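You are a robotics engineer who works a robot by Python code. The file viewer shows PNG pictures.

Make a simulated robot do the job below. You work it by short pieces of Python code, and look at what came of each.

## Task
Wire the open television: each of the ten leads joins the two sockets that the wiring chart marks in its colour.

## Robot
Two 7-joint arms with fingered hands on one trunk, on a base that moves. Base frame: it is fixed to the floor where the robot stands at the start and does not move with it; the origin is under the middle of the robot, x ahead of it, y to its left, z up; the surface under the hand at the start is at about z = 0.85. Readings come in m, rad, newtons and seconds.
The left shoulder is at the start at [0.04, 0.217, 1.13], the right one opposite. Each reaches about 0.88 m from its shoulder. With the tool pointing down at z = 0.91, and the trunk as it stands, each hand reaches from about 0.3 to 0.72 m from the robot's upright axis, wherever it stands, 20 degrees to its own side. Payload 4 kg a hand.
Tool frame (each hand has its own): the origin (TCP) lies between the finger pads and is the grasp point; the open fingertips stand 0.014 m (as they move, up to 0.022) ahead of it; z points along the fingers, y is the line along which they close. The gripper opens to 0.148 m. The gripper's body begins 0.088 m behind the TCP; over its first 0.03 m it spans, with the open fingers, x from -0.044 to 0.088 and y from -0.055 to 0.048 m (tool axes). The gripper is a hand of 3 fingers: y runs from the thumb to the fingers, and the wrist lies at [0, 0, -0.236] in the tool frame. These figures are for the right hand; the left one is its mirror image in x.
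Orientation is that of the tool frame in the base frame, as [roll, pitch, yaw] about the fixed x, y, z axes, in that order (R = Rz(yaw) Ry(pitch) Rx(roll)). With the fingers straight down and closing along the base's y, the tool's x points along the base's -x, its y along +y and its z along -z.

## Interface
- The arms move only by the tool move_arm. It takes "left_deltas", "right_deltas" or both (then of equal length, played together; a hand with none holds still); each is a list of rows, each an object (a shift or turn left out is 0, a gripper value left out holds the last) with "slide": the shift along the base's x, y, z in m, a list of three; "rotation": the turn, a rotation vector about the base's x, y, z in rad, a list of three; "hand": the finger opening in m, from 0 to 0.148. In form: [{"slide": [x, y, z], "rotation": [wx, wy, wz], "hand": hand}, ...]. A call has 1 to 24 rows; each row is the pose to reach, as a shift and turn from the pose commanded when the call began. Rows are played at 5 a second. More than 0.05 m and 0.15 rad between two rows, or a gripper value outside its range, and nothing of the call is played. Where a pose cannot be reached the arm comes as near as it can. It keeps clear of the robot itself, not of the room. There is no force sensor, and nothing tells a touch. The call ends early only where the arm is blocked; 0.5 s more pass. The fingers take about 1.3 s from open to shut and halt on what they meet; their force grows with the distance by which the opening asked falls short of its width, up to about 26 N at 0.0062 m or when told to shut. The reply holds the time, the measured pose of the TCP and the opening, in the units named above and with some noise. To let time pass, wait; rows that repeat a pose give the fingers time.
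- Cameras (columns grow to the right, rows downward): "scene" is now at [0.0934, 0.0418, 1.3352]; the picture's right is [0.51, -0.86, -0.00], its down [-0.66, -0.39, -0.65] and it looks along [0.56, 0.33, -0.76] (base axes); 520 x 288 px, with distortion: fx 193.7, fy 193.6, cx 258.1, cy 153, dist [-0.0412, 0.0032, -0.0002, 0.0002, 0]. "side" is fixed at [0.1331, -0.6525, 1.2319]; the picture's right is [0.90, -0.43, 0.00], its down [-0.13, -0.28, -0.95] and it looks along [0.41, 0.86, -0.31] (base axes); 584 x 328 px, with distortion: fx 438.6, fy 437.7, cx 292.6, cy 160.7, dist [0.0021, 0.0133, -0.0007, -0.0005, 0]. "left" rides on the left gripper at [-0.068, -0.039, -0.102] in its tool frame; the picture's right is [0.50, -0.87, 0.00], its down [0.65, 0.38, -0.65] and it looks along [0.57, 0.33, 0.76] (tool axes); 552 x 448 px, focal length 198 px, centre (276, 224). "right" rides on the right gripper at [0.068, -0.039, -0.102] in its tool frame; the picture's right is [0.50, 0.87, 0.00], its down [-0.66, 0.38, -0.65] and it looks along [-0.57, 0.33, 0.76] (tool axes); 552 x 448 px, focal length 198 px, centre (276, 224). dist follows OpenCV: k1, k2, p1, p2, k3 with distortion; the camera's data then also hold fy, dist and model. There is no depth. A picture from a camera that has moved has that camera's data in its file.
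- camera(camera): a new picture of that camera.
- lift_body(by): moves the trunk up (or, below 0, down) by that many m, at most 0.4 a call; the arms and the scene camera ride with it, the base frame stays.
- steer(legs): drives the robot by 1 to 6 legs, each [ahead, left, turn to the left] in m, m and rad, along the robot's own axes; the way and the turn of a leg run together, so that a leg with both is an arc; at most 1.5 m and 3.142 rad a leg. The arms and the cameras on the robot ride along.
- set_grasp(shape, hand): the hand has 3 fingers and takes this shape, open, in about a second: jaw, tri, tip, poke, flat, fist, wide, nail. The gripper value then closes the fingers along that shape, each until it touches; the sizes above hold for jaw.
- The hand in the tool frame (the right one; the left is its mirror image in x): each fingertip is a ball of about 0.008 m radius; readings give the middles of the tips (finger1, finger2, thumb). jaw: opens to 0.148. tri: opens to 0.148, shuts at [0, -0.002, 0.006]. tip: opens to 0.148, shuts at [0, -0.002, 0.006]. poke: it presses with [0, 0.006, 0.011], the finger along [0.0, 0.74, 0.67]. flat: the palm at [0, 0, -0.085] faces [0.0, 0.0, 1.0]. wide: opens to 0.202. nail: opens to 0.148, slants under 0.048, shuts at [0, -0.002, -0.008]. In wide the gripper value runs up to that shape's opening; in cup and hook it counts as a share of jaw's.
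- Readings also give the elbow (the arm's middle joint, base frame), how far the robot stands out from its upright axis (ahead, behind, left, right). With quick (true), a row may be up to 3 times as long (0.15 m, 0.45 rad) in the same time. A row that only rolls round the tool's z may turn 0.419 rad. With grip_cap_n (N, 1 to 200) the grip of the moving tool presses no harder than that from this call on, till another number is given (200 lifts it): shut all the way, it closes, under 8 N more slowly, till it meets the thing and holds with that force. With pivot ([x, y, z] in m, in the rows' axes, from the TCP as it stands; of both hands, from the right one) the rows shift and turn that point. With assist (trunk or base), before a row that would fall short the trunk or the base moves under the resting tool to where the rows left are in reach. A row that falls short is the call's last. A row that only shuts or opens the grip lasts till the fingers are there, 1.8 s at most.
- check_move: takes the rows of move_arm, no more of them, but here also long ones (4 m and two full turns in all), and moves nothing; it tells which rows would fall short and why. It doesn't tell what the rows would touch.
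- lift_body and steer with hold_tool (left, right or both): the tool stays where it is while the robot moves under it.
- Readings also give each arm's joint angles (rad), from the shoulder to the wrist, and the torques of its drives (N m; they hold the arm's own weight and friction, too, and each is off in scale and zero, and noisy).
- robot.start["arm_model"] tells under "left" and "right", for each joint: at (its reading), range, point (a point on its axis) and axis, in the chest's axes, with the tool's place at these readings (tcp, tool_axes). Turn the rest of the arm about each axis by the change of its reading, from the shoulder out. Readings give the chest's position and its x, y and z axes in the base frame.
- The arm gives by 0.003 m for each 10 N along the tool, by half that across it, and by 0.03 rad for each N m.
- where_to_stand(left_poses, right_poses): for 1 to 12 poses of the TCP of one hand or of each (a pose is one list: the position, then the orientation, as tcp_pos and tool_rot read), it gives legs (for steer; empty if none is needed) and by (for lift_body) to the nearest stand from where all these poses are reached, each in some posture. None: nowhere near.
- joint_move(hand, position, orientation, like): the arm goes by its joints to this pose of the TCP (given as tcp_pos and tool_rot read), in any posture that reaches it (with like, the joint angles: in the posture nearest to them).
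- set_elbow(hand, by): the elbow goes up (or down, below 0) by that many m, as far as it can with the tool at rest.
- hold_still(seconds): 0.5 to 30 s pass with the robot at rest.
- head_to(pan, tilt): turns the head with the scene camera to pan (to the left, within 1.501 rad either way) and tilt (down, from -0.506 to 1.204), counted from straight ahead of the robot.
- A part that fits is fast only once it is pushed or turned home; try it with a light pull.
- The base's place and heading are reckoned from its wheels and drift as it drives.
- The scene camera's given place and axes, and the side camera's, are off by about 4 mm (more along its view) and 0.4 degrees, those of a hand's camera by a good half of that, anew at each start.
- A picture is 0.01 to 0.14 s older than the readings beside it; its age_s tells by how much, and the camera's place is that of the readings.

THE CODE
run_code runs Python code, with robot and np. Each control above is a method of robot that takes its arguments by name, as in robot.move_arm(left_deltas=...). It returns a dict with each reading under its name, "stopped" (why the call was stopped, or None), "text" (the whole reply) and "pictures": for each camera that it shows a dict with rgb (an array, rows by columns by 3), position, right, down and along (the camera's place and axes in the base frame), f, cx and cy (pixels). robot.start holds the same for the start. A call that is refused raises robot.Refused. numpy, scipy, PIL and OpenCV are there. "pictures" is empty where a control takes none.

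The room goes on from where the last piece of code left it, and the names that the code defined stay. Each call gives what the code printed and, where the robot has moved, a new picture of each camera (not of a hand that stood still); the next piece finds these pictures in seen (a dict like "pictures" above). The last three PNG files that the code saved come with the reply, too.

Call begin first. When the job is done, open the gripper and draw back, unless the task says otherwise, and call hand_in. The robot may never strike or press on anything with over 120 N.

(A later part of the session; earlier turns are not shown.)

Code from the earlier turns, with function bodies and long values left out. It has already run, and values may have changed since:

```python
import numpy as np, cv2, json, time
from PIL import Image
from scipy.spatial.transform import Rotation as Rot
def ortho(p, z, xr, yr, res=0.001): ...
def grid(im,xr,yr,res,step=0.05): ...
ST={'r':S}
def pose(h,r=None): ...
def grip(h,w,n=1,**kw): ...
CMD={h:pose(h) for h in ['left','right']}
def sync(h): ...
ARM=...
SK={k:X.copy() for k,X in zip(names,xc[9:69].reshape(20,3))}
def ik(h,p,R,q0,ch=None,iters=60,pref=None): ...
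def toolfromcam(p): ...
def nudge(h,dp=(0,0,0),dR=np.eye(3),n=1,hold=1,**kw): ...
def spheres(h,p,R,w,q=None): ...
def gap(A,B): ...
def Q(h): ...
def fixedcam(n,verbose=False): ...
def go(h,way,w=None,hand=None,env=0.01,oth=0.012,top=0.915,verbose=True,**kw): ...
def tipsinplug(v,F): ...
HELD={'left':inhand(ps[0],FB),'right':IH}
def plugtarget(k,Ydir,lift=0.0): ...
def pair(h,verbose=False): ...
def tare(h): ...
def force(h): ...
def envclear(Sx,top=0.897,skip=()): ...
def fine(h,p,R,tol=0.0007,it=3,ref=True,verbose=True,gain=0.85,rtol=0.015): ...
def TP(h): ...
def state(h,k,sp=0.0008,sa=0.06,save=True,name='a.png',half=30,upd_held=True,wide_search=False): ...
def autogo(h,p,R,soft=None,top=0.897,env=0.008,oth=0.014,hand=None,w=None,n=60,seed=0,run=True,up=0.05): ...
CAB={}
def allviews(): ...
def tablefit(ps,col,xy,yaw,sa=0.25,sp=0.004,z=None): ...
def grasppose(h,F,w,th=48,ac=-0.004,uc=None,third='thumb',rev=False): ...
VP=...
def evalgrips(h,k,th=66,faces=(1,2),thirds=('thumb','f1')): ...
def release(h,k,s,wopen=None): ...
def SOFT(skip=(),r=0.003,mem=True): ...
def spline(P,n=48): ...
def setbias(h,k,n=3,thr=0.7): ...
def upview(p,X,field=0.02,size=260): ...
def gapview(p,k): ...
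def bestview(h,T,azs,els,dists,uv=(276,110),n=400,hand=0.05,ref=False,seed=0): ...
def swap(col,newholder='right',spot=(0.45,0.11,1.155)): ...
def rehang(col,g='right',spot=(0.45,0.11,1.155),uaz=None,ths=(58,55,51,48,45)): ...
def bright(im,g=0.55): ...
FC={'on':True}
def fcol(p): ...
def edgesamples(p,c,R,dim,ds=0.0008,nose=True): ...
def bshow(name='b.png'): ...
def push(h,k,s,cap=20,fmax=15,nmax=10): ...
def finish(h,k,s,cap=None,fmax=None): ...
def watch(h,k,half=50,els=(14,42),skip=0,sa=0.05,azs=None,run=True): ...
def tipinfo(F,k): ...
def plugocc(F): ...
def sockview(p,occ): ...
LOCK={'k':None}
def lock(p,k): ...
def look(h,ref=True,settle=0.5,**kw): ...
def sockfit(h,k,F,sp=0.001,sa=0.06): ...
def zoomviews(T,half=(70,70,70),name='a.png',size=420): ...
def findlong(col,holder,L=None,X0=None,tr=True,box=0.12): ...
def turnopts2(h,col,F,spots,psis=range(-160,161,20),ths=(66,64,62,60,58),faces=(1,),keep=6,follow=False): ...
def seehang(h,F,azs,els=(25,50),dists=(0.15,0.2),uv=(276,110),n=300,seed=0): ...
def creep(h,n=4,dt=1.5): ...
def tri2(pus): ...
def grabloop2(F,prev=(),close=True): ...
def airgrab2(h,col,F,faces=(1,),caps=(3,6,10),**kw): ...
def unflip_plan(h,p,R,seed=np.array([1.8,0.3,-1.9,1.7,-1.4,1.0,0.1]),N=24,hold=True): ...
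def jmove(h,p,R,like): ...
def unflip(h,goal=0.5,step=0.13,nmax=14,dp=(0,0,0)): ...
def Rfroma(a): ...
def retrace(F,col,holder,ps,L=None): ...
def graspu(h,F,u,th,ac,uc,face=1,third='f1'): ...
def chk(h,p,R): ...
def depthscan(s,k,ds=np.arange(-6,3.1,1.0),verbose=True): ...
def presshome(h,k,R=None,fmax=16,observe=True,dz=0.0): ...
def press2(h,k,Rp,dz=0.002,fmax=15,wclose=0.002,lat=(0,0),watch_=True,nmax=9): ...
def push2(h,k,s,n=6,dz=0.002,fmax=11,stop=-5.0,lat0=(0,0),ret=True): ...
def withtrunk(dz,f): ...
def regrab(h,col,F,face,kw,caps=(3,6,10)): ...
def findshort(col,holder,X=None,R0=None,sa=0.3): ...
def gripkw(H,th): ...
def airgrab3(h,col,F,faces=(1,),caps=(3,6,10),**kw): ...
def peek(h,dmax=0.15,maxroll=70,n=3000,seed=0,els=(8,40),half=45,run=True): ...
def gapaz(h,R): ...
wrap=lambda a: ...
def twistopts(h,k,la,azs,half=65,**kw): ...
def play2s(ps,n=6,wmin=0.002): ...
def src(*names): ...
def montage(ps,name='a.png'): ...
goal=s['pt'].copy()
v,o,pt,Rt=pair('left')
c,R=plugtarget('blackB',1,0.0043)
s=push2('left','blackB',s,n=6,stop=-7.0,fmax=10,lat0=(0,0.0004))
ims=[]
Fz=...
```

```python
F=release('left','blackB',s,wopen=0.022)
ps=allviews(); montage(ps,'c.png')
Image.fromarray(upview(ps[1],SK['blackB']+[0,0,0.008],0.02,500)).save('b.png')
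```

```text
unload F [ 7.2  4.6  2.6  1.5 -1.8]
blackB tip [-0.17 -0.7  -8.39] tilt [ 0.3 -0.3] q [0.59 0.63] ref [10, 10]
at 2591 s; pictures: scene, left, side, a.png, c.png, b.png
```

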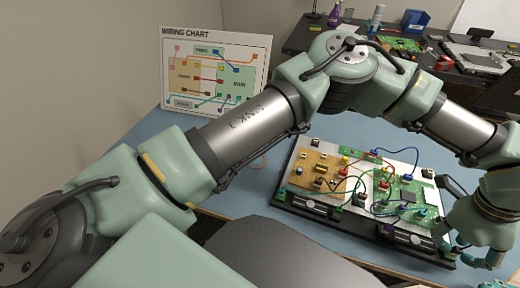

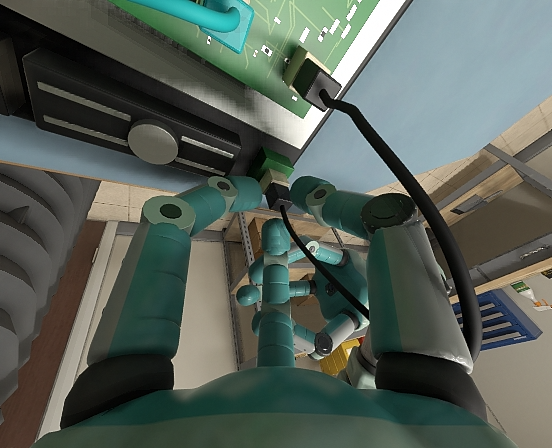

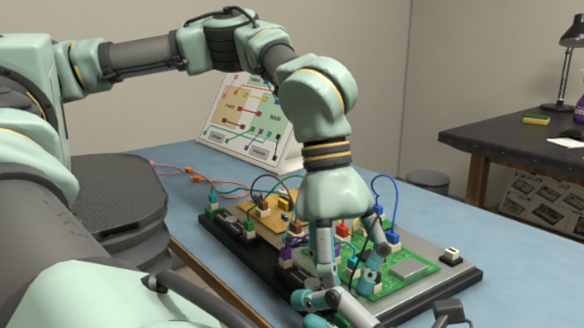

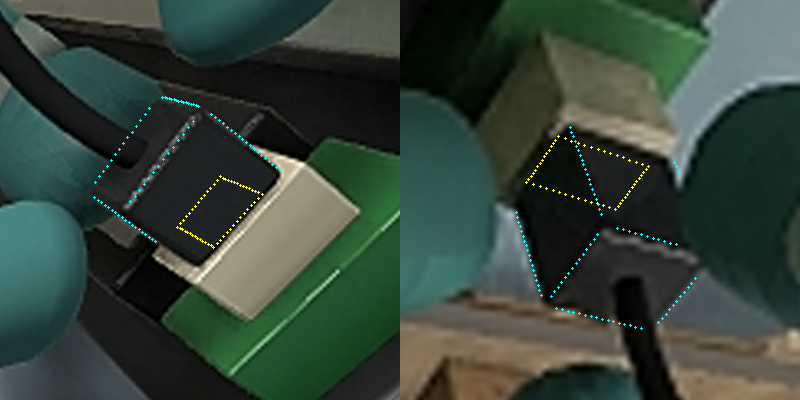

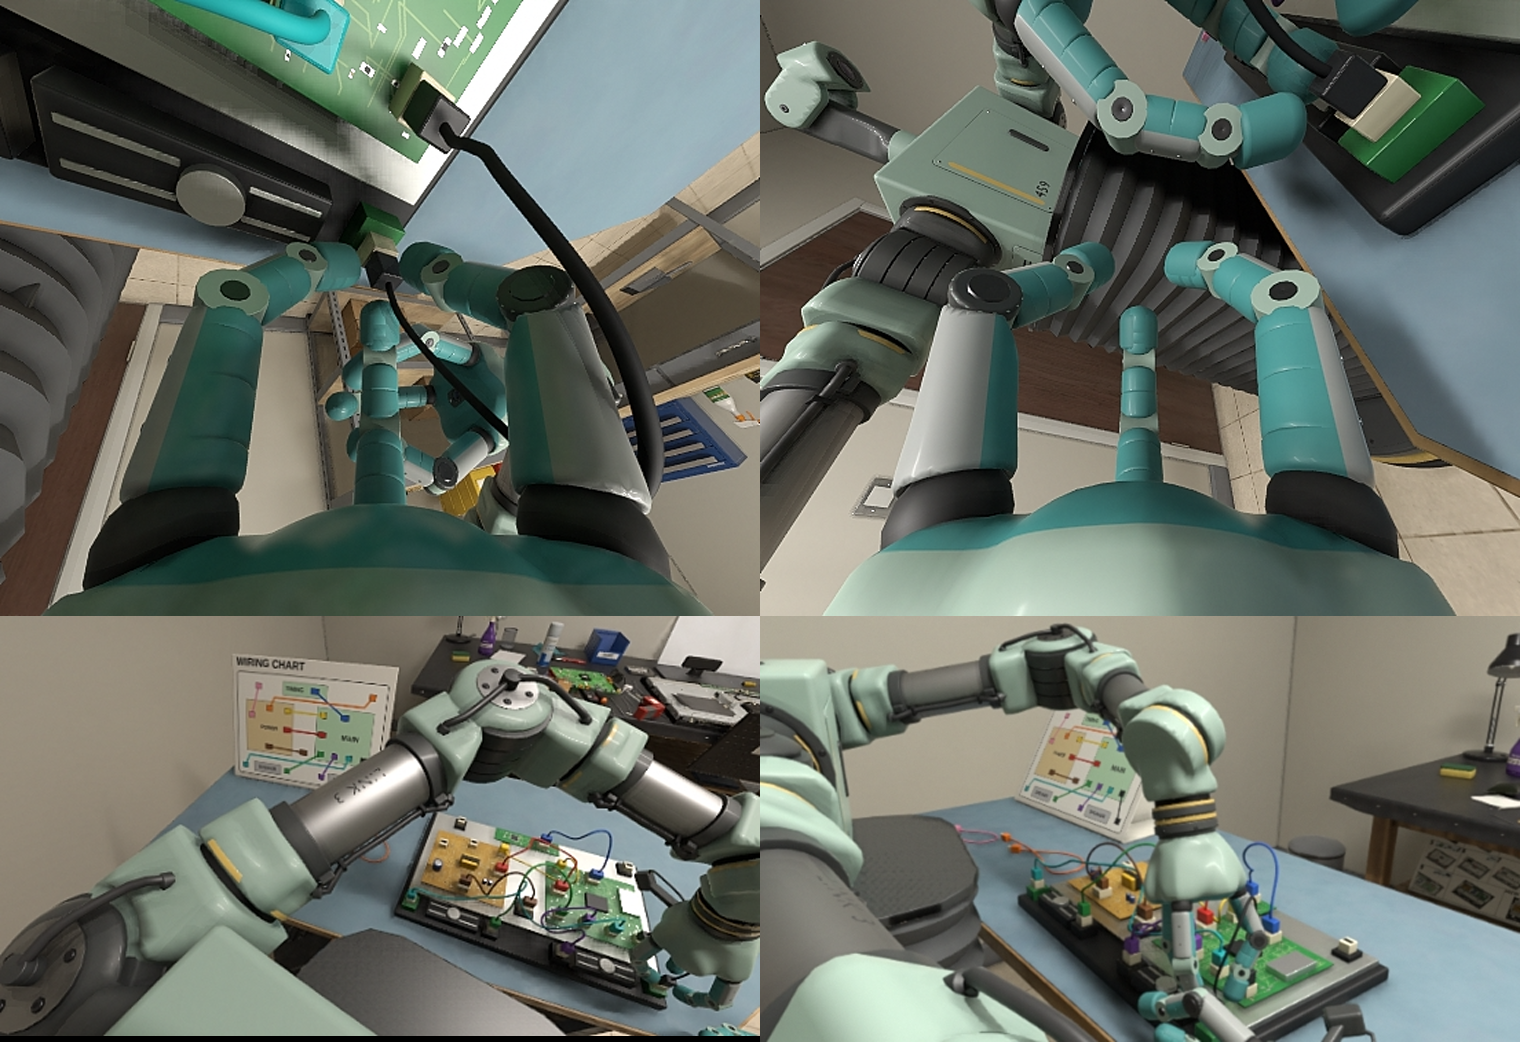

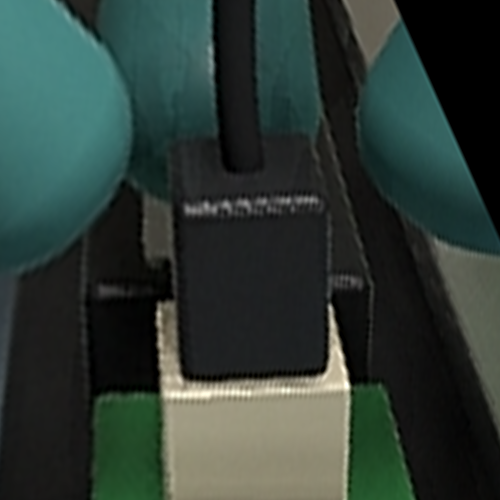

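```python
LOCK['k']=None
p,R=pose('left'); sync('left'); tare('left'); ims=[]
for d in ([-0.004,0.012,0.006],[-0.008,0.014,0.008],[-0.010,0.012,0.010]):
    pp=CMD['left'][0]+d; Sx=spheres('left',pp,R,TP('left')); print(gap(Sx,SOFT()),envclear(Sx,0.896).min())
    nudge('left',d,n=3,hold=1); print(np.round(force('left'),1)); ims.append(look('left',ref=False,settle=0)['rgb'])
Image.fromarray(np.hstack(ims)).save('a.png')
```

```text
0.03844904162431423 0.003215773779138626
[ 0.3 -0.8 -1.5]
0.03103616163497482 0.01649547082706963
[ 0.2 -1.1 -1.7]
0.033260099018132386 0.02865829090309114
[ 0.2 -1.1 -1.6]
at 2594 s; pictures: scene, left, side, a.png
```

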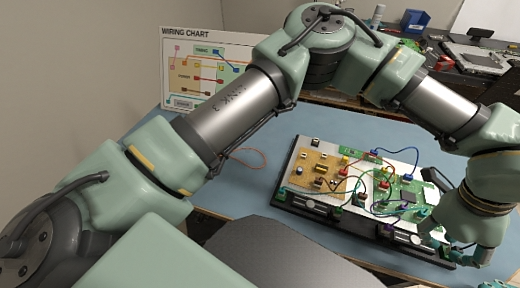

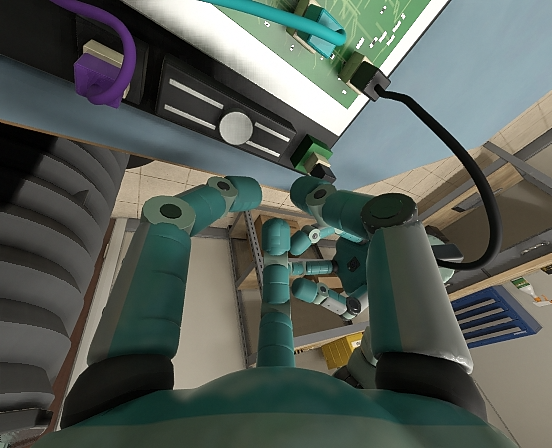

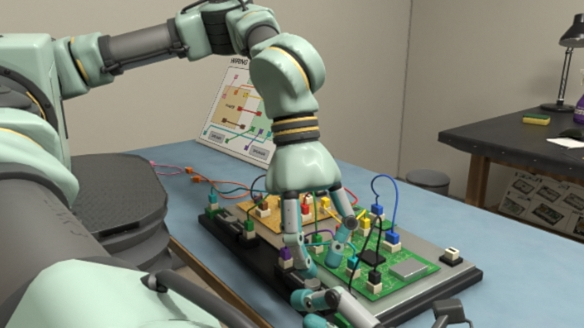

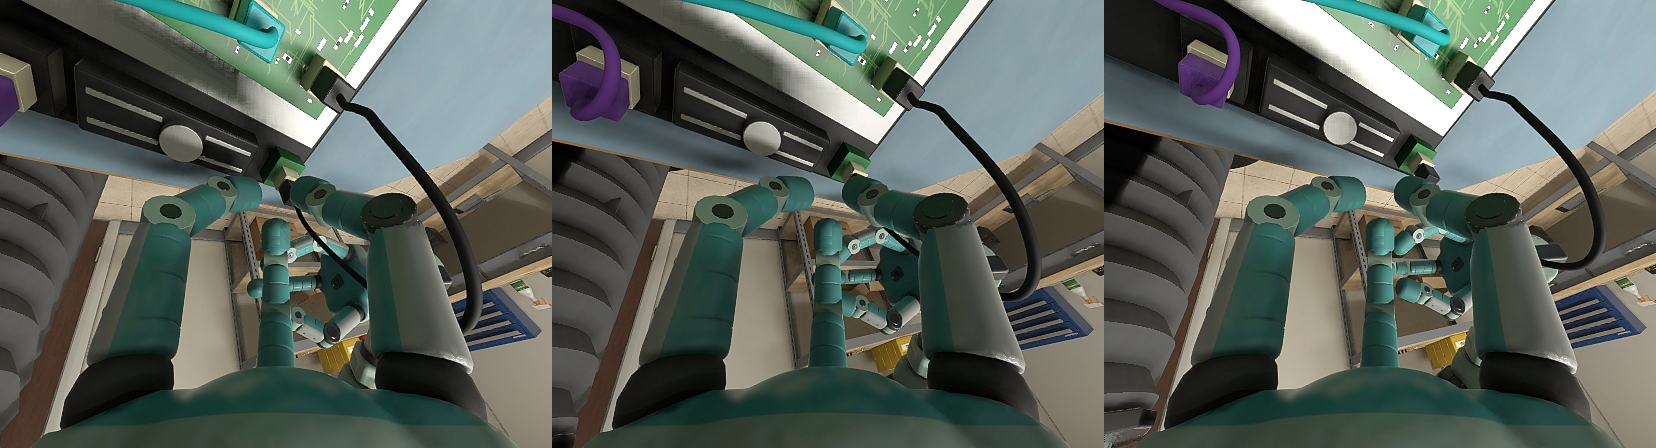

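```python
nudge('left',[-0.015,0.015,0.02],n=3); nudge('left',[-0.005,0.02,0.07],n=4)
p,R=pose('right')
go('right',[(p+[-0.0,-0.03,0.06],R)],top=0.896,oth=0.005)
ps=allviews(); montage(ps,'c.png')
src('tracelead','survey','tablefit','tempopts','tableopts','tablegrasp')
```

```text
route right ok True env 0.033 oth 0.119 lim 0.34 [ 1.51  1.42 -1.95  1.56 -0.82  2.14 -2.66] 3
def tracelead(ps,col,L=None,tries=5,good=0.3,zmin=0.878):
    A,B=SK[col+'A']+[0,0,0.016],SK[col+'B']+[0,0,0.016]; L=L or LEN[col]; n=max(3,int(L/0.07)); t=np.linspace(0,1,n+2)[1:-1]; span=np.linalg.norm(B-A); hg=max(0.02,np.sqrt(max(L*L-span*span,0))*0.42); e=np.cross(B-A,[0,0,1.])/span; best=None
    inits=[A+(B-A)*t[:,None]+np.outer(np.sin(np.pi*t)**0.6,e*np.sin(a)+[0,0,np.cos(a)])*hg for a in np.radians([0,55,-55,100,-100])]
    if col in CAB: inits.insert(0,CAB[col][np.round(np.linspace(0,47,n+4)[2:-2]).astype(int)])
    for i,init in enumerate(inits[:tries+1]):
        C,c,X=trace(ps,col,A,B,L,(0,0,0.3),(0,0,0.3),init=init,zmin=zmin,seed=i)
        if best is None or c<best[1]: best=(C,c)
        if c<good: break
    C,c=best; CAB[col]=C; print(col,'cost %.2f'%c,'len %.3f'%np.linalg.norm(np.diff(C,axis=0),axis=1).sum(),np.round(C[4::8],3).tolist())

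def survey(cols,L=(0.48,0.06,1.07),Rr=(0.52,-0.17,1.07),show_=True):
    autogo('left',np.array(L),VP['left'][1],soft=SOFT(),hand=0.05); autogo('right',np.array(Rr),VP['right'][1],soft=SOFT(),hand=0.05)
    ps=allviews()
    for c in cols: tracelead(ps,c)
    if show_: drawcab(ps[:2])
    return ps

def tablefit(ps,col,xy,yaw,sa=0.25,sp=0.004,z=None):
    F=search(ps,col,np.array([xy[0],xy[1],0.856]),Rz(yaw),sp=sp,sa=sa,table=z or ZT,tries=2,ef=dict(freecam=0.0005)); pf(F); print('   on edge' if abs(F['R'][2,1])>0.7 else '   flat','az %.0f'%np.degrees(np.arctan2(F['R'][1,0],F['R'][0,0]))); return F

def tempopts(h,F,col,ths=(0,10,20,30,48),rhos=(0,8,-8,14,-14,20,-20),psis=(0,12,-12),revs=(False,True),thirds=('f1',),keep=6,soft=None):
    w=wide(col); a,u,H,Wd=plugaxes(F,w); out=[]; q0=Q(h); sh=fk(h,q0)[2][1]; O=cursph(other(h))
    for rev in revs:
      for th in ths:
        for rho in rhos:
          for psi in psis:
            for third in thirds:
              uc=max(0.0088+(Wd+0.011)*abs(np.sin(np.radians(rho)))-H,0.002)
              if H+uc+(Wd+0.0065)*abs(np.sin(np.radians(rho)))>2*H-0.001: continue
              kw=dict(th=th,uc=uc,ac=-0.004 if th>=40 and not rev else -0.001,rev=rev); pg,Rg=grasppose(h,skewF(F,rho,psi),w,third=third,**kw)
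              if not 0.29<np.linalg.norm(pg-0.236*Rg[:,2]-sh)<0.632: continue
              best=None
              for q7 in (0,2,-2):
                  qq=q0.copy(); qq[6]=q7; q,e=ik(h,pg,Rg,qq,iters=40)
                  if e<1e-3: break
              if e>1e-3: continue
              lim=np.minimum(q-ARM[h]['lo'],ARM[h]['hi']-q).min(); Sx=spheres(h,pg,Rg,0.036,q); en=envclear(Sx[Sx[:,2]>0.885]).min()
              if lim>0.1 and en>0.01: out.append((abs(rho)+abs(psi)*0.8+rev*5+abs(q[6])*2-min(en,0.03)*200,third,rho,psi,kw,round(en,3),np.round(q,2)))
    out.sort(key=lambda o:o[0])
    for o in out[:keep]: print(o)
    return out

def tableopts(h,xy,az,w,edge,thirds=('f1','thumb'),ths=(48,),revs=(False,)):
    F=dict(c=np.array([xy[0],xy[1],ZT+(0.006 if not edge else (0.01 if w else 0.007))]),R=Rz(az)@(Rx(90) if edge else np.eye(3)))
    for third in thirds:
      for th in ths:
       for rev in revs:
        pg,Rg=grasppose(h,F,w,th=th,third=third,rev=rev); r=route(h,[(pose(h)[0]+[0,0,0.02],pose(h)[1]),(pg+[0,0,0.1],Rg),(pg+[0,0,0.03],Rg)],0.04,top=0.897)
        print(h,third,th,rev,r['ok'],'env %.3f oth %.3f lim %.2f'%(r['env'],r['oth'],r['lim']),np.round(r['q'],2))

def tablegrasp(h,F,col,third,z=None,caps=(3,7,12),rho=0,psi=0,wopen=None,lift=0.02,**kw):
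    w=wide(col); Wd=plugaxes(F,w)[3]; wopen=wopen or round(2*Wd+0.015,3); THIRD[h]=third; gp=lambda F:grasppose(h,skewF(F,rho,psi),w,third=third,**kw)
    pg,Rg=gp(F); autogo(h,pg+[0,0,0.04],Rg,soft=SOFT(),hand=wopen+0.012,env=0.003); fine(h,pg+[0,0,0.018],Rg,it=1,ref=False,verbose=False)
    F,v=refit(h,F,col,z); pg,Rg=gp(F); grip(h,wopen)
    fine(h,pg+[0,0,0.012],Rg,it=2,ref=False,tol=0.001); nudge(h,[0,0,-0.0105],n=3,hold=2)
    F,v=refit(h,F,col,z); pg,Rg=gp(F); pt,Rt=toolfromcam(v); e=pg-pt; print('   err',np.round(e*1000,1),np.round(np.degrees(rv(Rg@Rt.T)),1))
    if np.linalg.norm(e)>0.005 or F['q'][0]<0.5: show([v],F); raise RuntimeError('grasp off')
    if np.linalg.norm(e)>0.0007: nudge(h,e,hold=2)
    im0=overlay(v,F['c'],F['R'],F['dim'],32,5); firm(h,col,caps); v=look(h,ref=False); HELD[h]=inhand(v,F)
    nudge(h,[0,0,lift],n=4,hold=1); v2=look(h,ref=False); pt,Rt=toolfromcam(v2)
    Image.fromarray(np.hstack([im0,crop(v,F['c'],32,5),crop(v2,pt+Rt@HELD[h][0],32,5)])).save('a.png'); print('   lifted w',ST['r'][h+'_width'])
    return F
at 2598 s; pictures: scene, right, left, side, c.png
```

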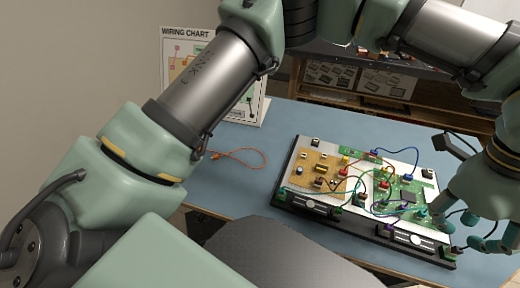

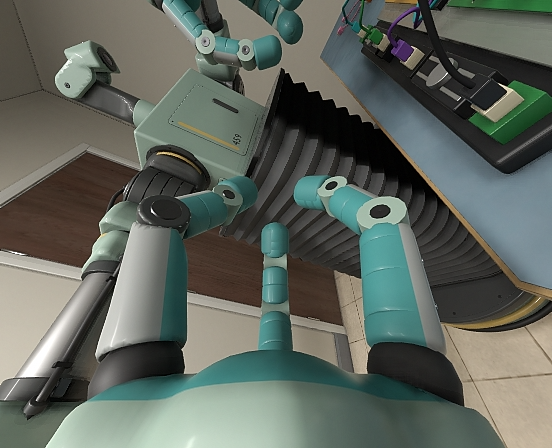

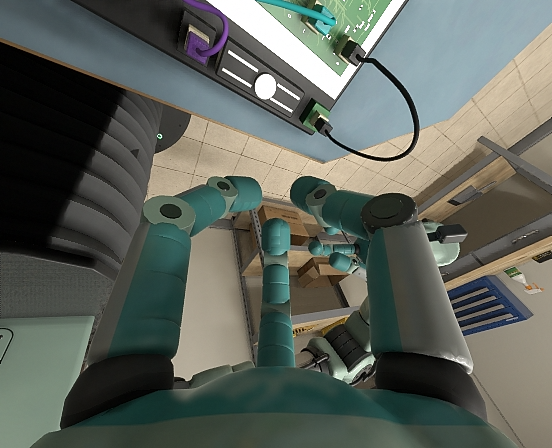

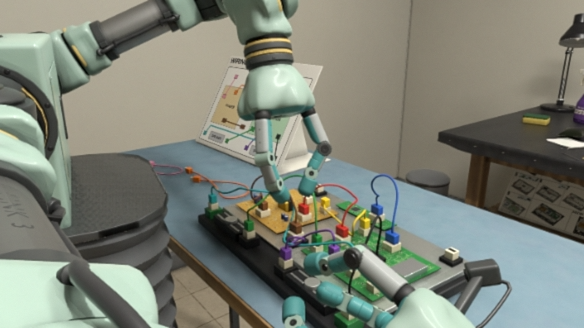

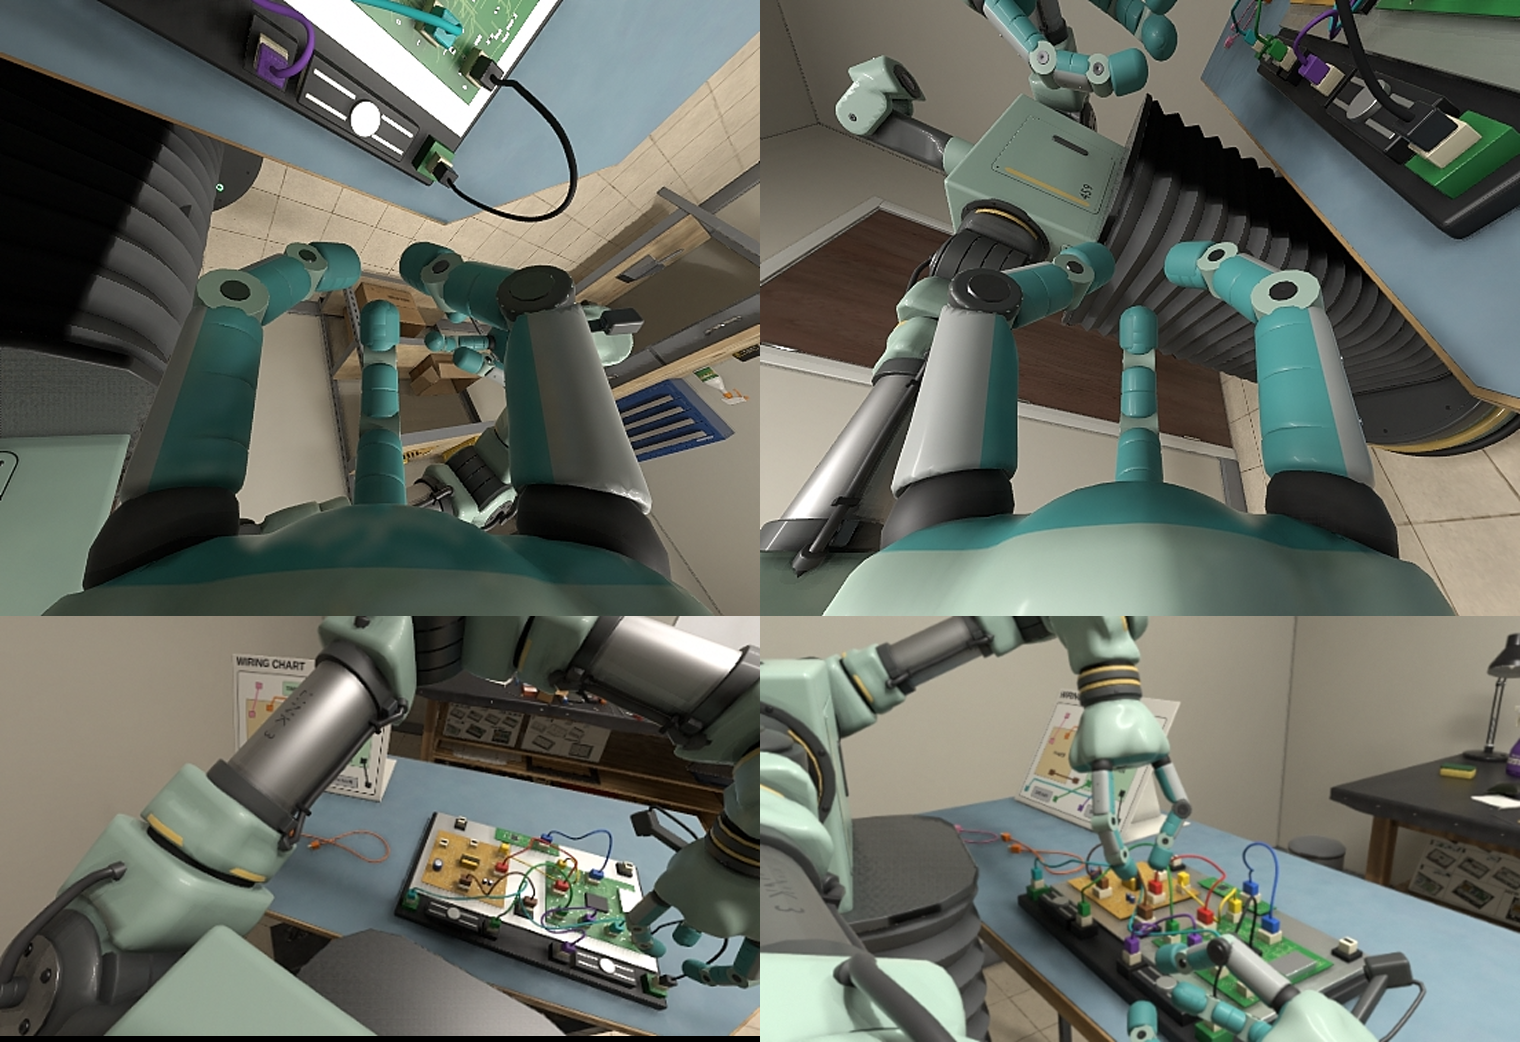

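```python
CAB['black']=spline([SK['blackA']+[0,0,0.016],[0.457,-0.25,0.94],[0.45,-0.275,0.978],[0.42,-0.292,0.988],[0.398,-0.284,0.948],SK['blackB']+[0,0,0.016]])
FC['on']=True
print({k:(np.round(v[0],3),np.round(Rot.from_matrix(v[1]).as_euler('xyz',degrees=True))) for k,v in VP.items()})
autogo('left',np.array([0.48,0.06,1.07]),VP['left'][1],soft=SOFT(),hand=0.05)
autogo('right',np.array([0.52,-0.17,1.09]),VP['right'][1],soft=SOFT(),hand=0.05)
ps=allviews(); montage(ps,'c.png')
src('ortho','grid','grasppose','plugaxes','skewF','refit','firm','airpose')
```

```text
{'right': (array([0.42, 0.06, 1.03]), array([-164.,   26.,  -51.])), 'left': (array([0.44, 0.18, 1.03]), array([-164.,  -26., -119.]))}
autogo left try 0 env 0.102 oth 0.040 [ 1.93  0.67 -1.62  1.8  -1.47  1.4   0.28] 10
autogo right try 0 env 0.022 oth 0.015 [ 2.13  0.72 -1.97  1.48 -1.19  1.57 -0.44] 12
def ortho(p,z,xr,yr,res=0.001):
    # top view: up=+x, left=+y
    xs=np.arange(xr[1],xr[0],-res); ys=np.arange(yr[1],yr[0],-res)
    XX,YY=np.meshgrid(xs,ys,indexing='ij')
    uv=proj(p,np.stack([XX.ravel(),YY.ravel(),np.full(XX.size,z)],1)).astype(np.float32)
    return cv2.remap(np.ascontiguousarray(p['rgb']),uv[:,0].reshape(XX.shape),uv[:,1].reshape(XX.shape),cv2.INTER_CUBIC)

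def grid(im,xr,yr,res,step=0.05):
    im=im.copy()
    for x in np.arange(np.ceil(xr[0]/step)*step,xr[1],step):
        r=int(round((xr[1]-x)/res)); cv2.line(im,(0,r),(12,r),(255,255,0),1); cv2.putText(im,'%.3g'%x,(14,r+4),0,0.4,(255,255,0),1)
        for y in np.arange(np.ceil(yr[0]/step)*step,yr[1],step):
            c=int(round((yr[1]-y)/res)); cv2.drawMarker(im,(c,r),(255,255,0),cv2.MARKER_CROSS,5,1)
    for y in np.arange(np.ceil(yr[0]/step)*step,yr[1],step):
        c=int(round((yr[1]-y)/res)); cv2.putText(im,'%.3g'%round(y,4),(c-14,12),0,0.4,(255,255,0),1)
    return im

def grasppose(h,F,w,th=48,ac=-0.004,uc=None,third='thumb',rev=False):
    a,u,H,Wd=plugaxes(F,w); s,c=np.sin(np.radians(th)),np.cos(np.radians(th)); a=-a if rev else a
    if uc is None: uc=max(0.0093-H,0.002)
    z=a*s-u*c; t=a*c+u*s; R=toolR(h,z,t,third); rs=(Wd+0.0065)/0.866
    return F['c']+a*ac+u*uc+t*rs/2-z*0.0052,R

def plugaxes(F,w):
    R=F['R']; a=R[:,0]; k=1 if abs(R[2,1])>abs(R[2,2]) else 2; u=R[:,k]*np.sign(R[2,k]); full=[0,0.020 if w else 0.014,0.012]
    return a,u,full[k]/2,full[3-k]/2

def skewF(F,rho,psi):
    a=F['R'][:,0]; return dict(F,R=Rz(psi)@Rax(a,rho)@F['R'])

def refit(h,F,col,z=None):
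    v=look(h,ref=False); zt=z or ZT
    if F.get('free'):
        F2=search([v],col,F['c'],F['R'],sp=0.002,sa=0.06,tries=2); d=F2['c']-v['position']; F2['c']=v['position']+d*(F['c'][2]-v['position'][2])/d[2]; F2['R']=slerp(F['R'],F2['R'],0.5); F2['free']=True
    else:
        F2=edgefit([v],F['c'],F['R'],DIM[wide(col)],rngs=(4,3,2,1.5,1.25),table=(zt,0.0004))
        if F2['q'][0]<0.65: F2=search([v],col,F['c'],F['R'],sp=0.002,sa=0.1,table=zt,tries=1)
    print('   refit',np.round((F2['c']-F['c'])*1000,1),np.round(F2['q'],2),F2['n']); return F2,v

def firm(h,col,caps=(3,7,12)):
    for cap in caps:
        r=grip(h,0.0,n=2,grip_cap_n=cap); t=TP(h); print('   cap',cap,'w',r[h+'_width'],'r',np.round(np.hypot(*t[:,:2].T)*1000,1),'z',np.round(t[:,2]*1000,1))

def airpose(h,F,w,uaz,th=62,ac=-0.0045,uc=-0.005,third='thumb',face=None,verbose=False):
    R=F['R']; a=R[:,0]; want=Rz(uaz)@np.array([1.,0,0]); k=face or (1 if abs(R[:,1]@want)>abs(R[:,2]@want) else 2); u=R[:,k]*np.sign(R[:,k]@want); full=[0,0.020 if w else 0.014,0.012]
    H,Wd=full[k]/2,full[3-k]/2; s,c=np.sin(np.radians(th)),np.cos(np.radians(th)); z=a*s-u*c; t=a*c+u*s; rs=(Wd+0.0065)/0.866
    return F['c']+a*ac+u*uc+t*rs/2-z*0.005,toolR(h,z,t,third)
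at 2605 s; pictures: scene, right, left, side, c.png
```

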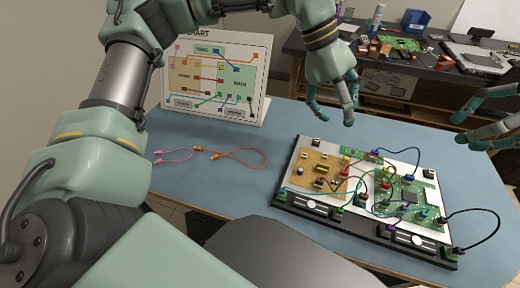

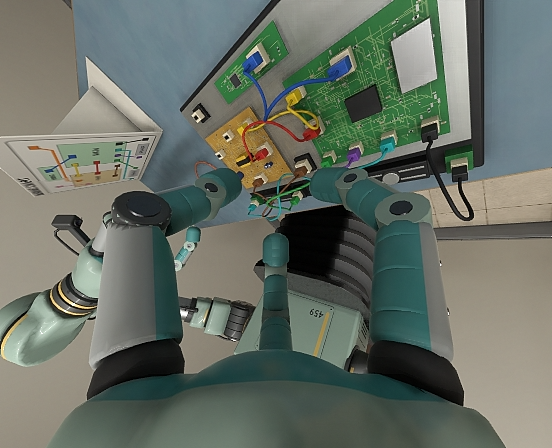

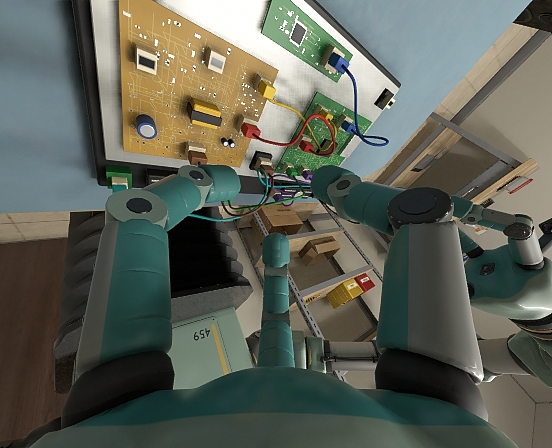

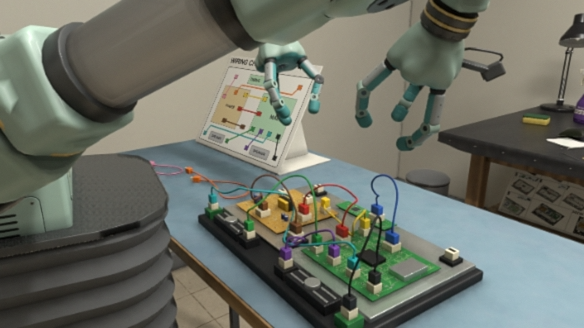

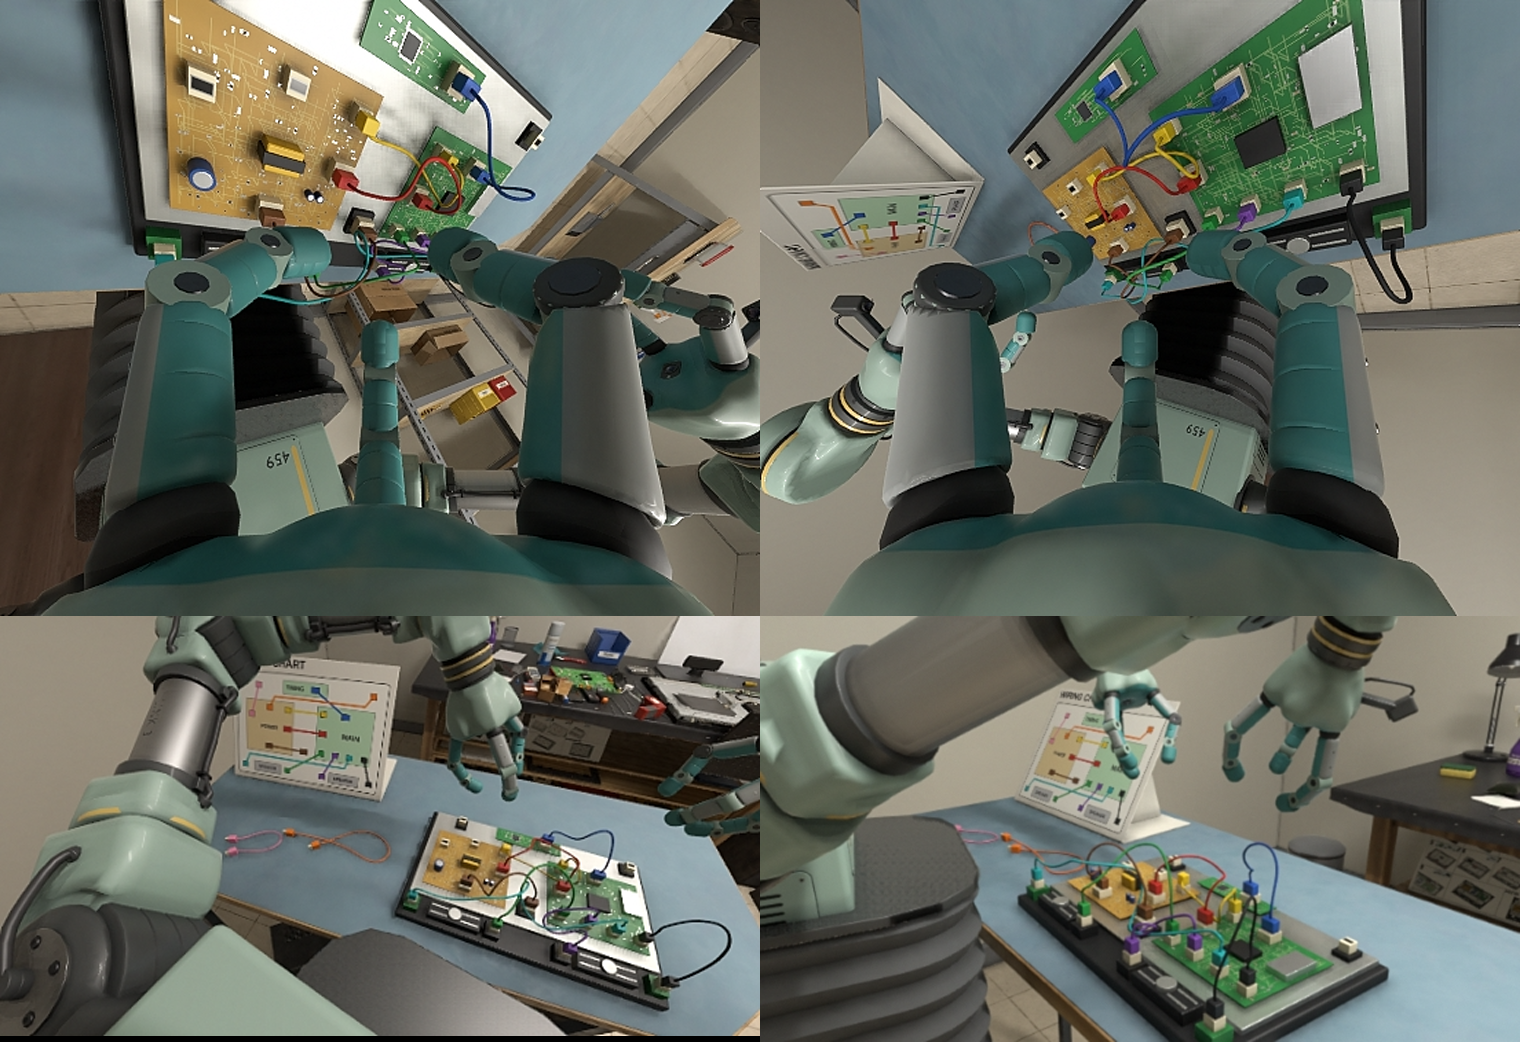

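```python
X=tri2([(ps[2],(499,224)),(ps[1],(468,218))]); print(X)
CAB['black']=spline([SK['blackA']+[0,0,0.016],[0.457,-0.255,0.945],X+[0.022,0.018,-0.004],X,X+[-0.02,0.008,-0.018],SK['blackB']+[0,0,0.016]])
v1=bestview('left',[0.35,0.36,0.855],(-120,-20),(55,85),(0.16,0.22),uv=(276,110))
sc=fixedcam('scene')
xr,yr=(0.2,0.47),(0.18,0.58)
Image.fromarray(np.vstack([grid(ortho(p,0.855,xr,yr,0.0005),xr,yr,0.0005) for p in (v1,sc)])).save('a.png')
```

```text
[ 0.4203 -0.275   0.9982]
autogo left try 0 env 0.026 oth 0.093 [ 2.02  0.8  -2.22  2.31 -2.04  1.84  0.79] 12
[-37.17  71.65   0.16]
at 2609 s; pictures: scene, left, side, a.png
```

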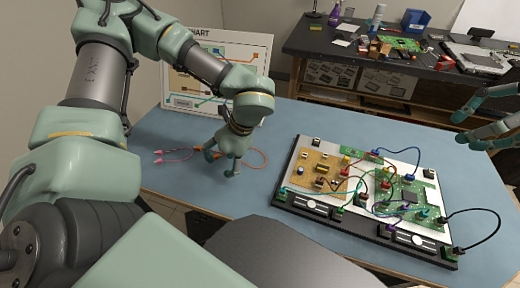

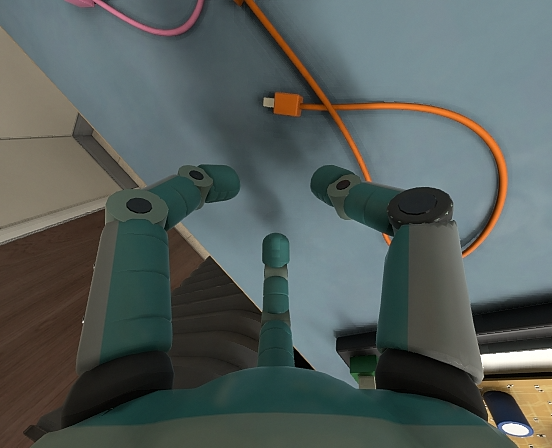

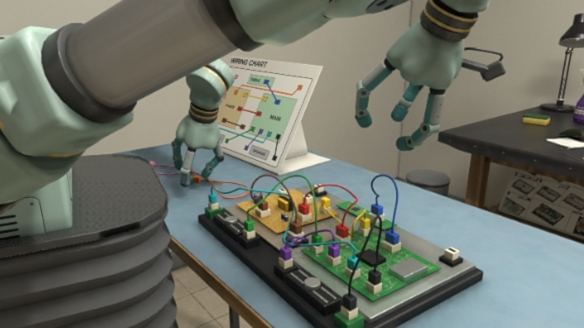

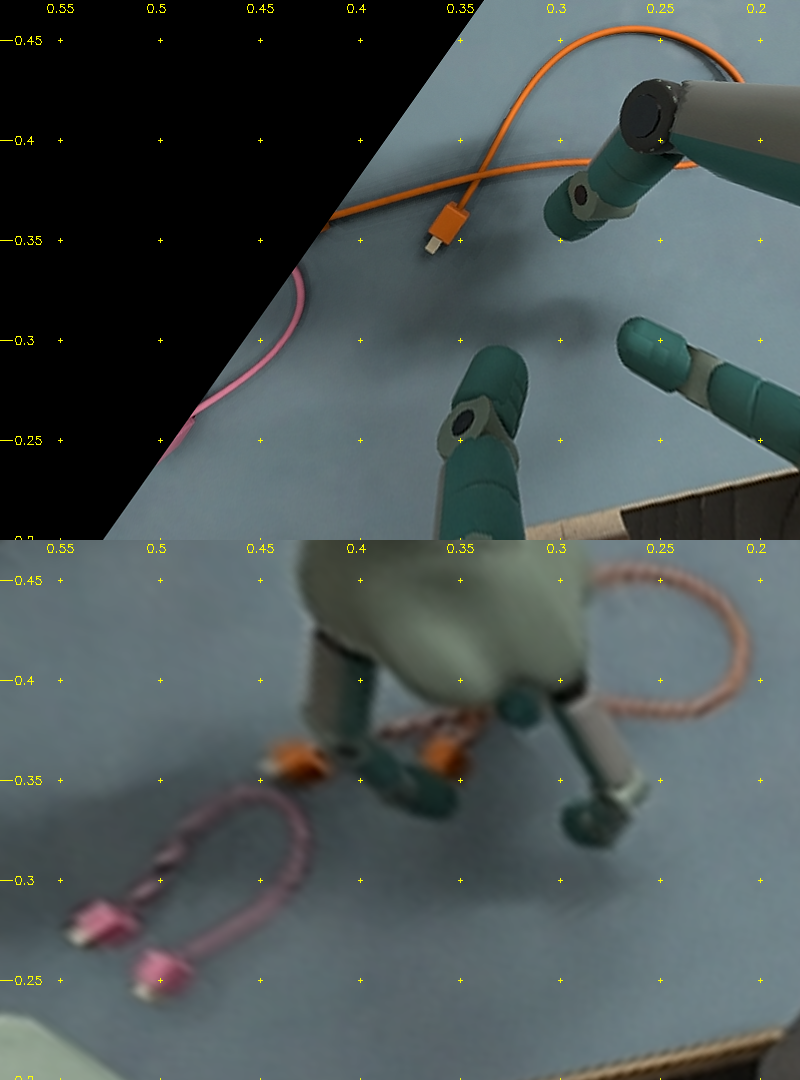

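```python
import linecache
print(seehang2.__code__.co_filename, findlong.__code__.co_filename, press2.__code__.co_filename)
fn=findlong.__code__.co_filename
import re
m=re.search(r'(\d+)',fn); print(fn,m)
mine=[k for k in linecache.cache if re.sub(r'\d+','N',k)==re.sub(r'\d+','N',fn)]; print(len(mine),mine[:3],mine[-3:])
```

```text
<string> code257 code318
code257 <re.Match object; span=(4, 7), match='257'>
392 ['code0', 'code1', 'code2'] ['code389', 'code390', 'code391']
at 2609 s; pictures: none, as the robot has not moved
```

```python
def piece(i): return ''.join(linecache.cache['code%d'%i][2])
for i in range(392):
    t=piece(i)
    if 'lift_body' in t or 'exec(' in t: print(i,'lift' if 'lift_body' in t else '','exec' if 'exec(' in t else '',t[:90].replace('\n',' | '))
```

```text
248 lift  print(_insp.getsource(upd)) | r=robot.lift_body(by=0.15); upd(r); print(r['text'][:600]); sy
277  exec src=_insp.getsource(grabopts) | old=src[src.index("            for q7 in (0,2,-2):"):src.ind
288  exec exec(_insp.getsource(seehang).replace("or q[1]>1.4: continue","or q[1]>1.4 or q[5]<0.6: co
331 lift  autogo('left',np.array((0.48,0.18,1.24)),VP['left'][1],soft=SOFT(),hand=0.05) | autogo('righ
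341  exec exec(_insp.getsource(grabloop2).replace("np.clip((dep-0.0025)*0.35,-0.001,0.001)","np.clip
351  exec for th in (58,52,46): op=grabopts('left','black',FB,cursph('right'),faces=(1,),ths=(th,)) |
at 2609 s; pictures: none, as the robot has not moved
```

```python
O1=tablefit([v1],'orange',(0.358,0.355),150)
v2=bestview('left',[0.35,0.42,0.855],(-130,-40),(55,85),(0.15,0.2),uv=(276,110))
O2=tablefit([v2],'orange',(0.357,0.43),105)
xr,yr=(0.22,0.42),(0.31,0.56)
Image.fromarray(grid(ortho(v2,0.855,xr,yr,0.0003),xr,yr,0.0003)).save('a.png')
for k in ('orangeA','orangeB','pinkA','pinkB'):
    for h in ('left','right'):
        evalgrips(h,k,th=62,thirds=('f1',))
```

```text
c [0.3596 0.3549 0.8566] a [-0.816  0.578  0.002] Y [0.005 0.004 1.   ] q [0.85] sd [0.5 0.5 0.6 0.4 0.4 0.4] s [167. 167.]
   on edge az 145
autogo left try 0 env 0.016 oth 0.149 [ 2.15  0.97 -2.42  2.38 -2.2   1.81  0.6 ] 3
[-49.29  72.5    0.15]
c [0.3582 0.4259 0.8566] a [-0.374  0.927  0.003] Y [-0.013 -0.008  1.   ] q [0.94] sd [0.5 0.5 0.5 0.4 0.4 0.3] s [190. 190.]
   on edge az 112
  orangeA left face 1 f1 lean 99 env 0.0015 soft 0.047 lim 0.70 q7 0.4
  orangeA left face 1 f1 lean -81 env -0.0069 soft -0.005 lim 0.08 q7 2.9
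  orangeA left face 2 f1 lean 9 env 0.0008 soft 0.022 lim 0.55 q7 -1.9
  orangeA left face 2 f1 lean 189 env -0.0076 soft 0.022 lim 0.43 q7 2.6
  orangeA right face 1 f1 lean 99 env 0.0015 soft 0.047 lim 0.10 q7 2.7
  orangeA right face 1 f1 lean -81 env -0.0069 soft -0.005 lim 0.72 q7 0.1
  orangeA right face 2 f1 lean 9 no ik
  orangeA right face 2 f1 lean 189 env -0.0076 soft -0.004 lim 0.48 q7 2.4
  orangeB left face 1 f1 lean 99 env 0.0015 soft 0.001 lim 0.10 q7 0.0
  orangeB left face 1 f1 lean -81 no ik
  orangeB left face 2 f1 lean 9 no ik
  orangeB left face 2 f1 lean 189 no ik
  orangeB right face 1 f1 lean 99 env 0.0015 soft 0.004 lim 0.23 q7 2.8
  orangeB right face 1 f1 lean -81 env 0.0015 soft 0.065 lim 0.86 q7 -0.9
  orangeB right face 2 f1 lean 9 no ik
  orangeB right face 2 f1 lean 189 env 0.0008 soft 0.026 lim 0.64 q7 1.7
  pinkA left face 1 f1 lean 99 env 0.0015 soft 0.086 lim 0.92 q7 0.1
  pinkA left face 1 f1 lean -81 env 0.0015 soft 0.017 lim 0.12 q7 2.9
  pinkA left face 2 f1 lean 9 env 0.0008 soft 0.077 lim 0.42 q7 -2.4
  pinkA left face 2 f1 lean 189 env 0.0008 soft 0.070 lim 0.50 q7 2.4
  pinkA right face 1 f1 lean 99 no ik
  pinkA right face 1 f1 lean -81 env 0.0015 soft 0.046 lim 0.53 q7 -0.1
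  pinkA right face 2 f1 lean 9 no ik
  pinkA right face 2 f1 lean 189 env 0.0008 soft 0.031 lim 0.41 q7 2.0
  pinkB left face 1 f1 lean 99 env 0.0015 soft 0.070 lim 0.57 q7 0.3
  pinkB left face 1 f1 lean -81 env 0.0015 soft 0.008 lim 0.15 q7 -2.9
  pinkB left face 2 f1 lean 9 env 0.0008 soft 0.073 lim 0.65 q7 -1.8
  pinkB left face 2 f1 lean 189 env 0.0008 soft 0.045 lim 0.27 q7 2.6
  pinkB right face 1 f1 lean 99 no ik
  pinkB right face 1 f1 lean -81 env 0.0015 soft 0.029 lim 0.62 q7 0.2
  pinkB right face 2 f1 lean 9 no ik
  pinkB right face 2 f1 lean 189 env 0.0008 soft 0.004 lim 0.34 q7 2.3
at 2611 s; pictures: scene, left, side, a.png
```

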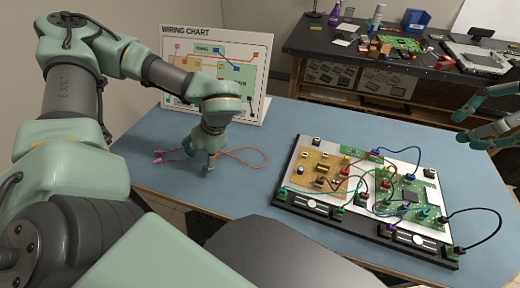

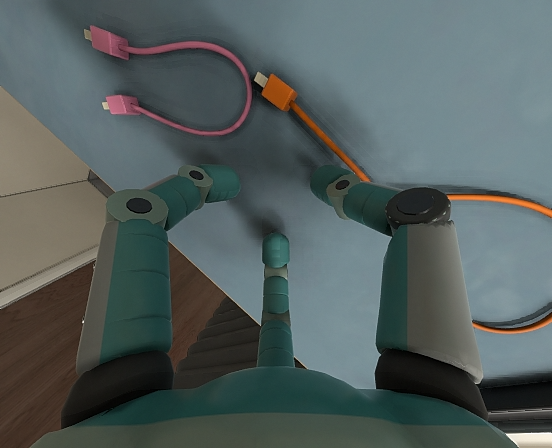

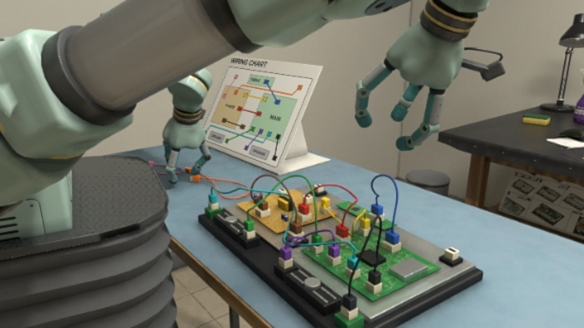

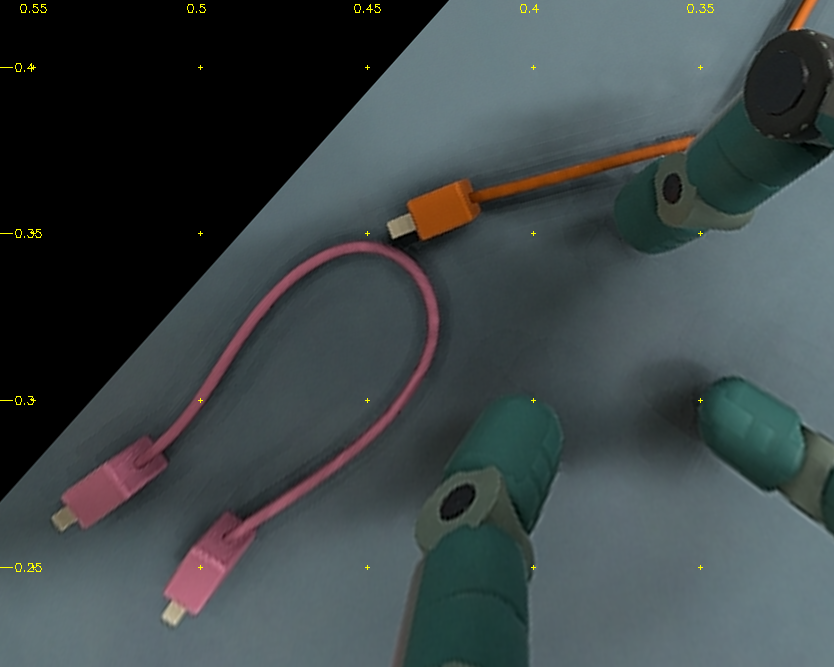

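```python
def iks(h,pg,Rg,w=0.03):
    sols=[]
    for q7 in (0,2,-2):
        for qq in (Q(h),np.array([1.8,0.4,-1.8,1.7,-1.4,1.1,0]),np.array([1.3,0.1,-1.3,1.2,-1.4,0.8,0])):
            qq=qq.copy(); qq[6]=q7; q,e=ik(h,pg,Rg,qq,iters=50)
            if e<1e-3: sols.append((np.minimum(q-ARM[h]['lo'],ARM[h]['hi']-q).min(),q))
    if not sols: return None
    lim,q=max(sols,key=lambda s:s[0]); Sx=spheres(h,pg,Rg,w,q)
    return round(lim,2),np.round(q,2),round(envclear(Sx[Sx[:,2]>0.885]).min(),3),round(gap(Sx,SOFT()),3)
for nm,F in (('O1',O1),('O2',O2)):
    for h in ('left','right'):
        for th in (55,49,44):
            pg,Rg=grasppose(h,F,False,th=th,third='f1'); print(nm,h,th,iks(h,pg,Rg))
pg,Rg=grasppose('right',O2,False,th=49,third='f1'); chk('right',pg,Rg)
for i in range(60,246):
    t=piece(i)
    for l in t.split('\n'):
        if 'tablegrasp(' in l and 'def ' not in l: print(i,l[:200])
```

```text
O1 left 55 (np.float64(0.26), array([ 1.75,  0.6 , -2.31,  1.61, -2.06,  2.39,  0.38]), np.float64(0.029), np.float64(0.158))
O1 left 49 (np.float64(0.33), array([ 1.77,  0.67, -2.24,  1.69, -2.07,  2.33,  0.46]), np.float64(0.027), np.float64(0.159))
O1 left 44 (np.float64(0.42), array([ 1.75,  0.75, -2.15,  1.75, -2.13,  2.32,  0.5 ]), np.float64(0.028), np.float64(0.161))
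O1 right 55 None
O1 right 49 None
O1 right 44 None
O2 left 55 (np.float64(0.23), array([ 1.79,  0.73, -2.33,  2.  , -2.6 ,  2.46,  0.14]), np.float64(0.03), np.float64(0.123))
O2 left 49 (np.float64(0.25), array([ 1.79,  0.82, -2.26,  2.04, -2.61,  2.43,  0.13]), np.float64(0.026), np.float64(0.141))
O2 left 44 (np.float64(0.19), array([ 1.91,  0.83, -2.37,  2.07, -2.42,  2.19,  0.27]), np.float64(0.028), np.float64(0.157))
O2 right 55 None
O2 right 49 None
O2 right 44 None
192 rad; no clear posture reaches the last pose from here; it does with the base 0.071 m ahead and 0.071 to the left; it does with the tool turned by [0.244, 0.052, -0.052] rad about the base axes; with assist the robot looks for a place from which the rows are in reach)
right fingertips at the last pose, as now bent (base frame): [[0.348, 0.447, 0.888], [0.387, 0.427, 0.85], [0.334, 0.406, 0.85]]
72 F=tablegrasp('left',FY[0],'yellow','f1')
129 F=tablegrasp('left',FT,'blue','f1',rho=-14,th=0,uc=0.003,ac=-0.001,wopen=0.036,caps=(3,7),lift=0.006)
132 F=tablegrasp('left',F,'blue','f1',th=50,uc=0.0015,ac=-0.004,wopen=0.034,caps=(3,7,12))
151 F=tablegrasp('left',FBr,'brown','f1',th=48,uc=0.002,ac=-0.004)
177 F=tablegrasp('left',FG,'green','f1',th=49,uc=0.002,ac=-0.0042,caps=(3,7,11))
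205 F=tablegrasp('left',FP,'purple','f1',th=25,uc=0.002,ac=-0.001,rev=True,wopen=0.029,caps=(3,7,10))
at 2611 s; pictures: scene, side
```

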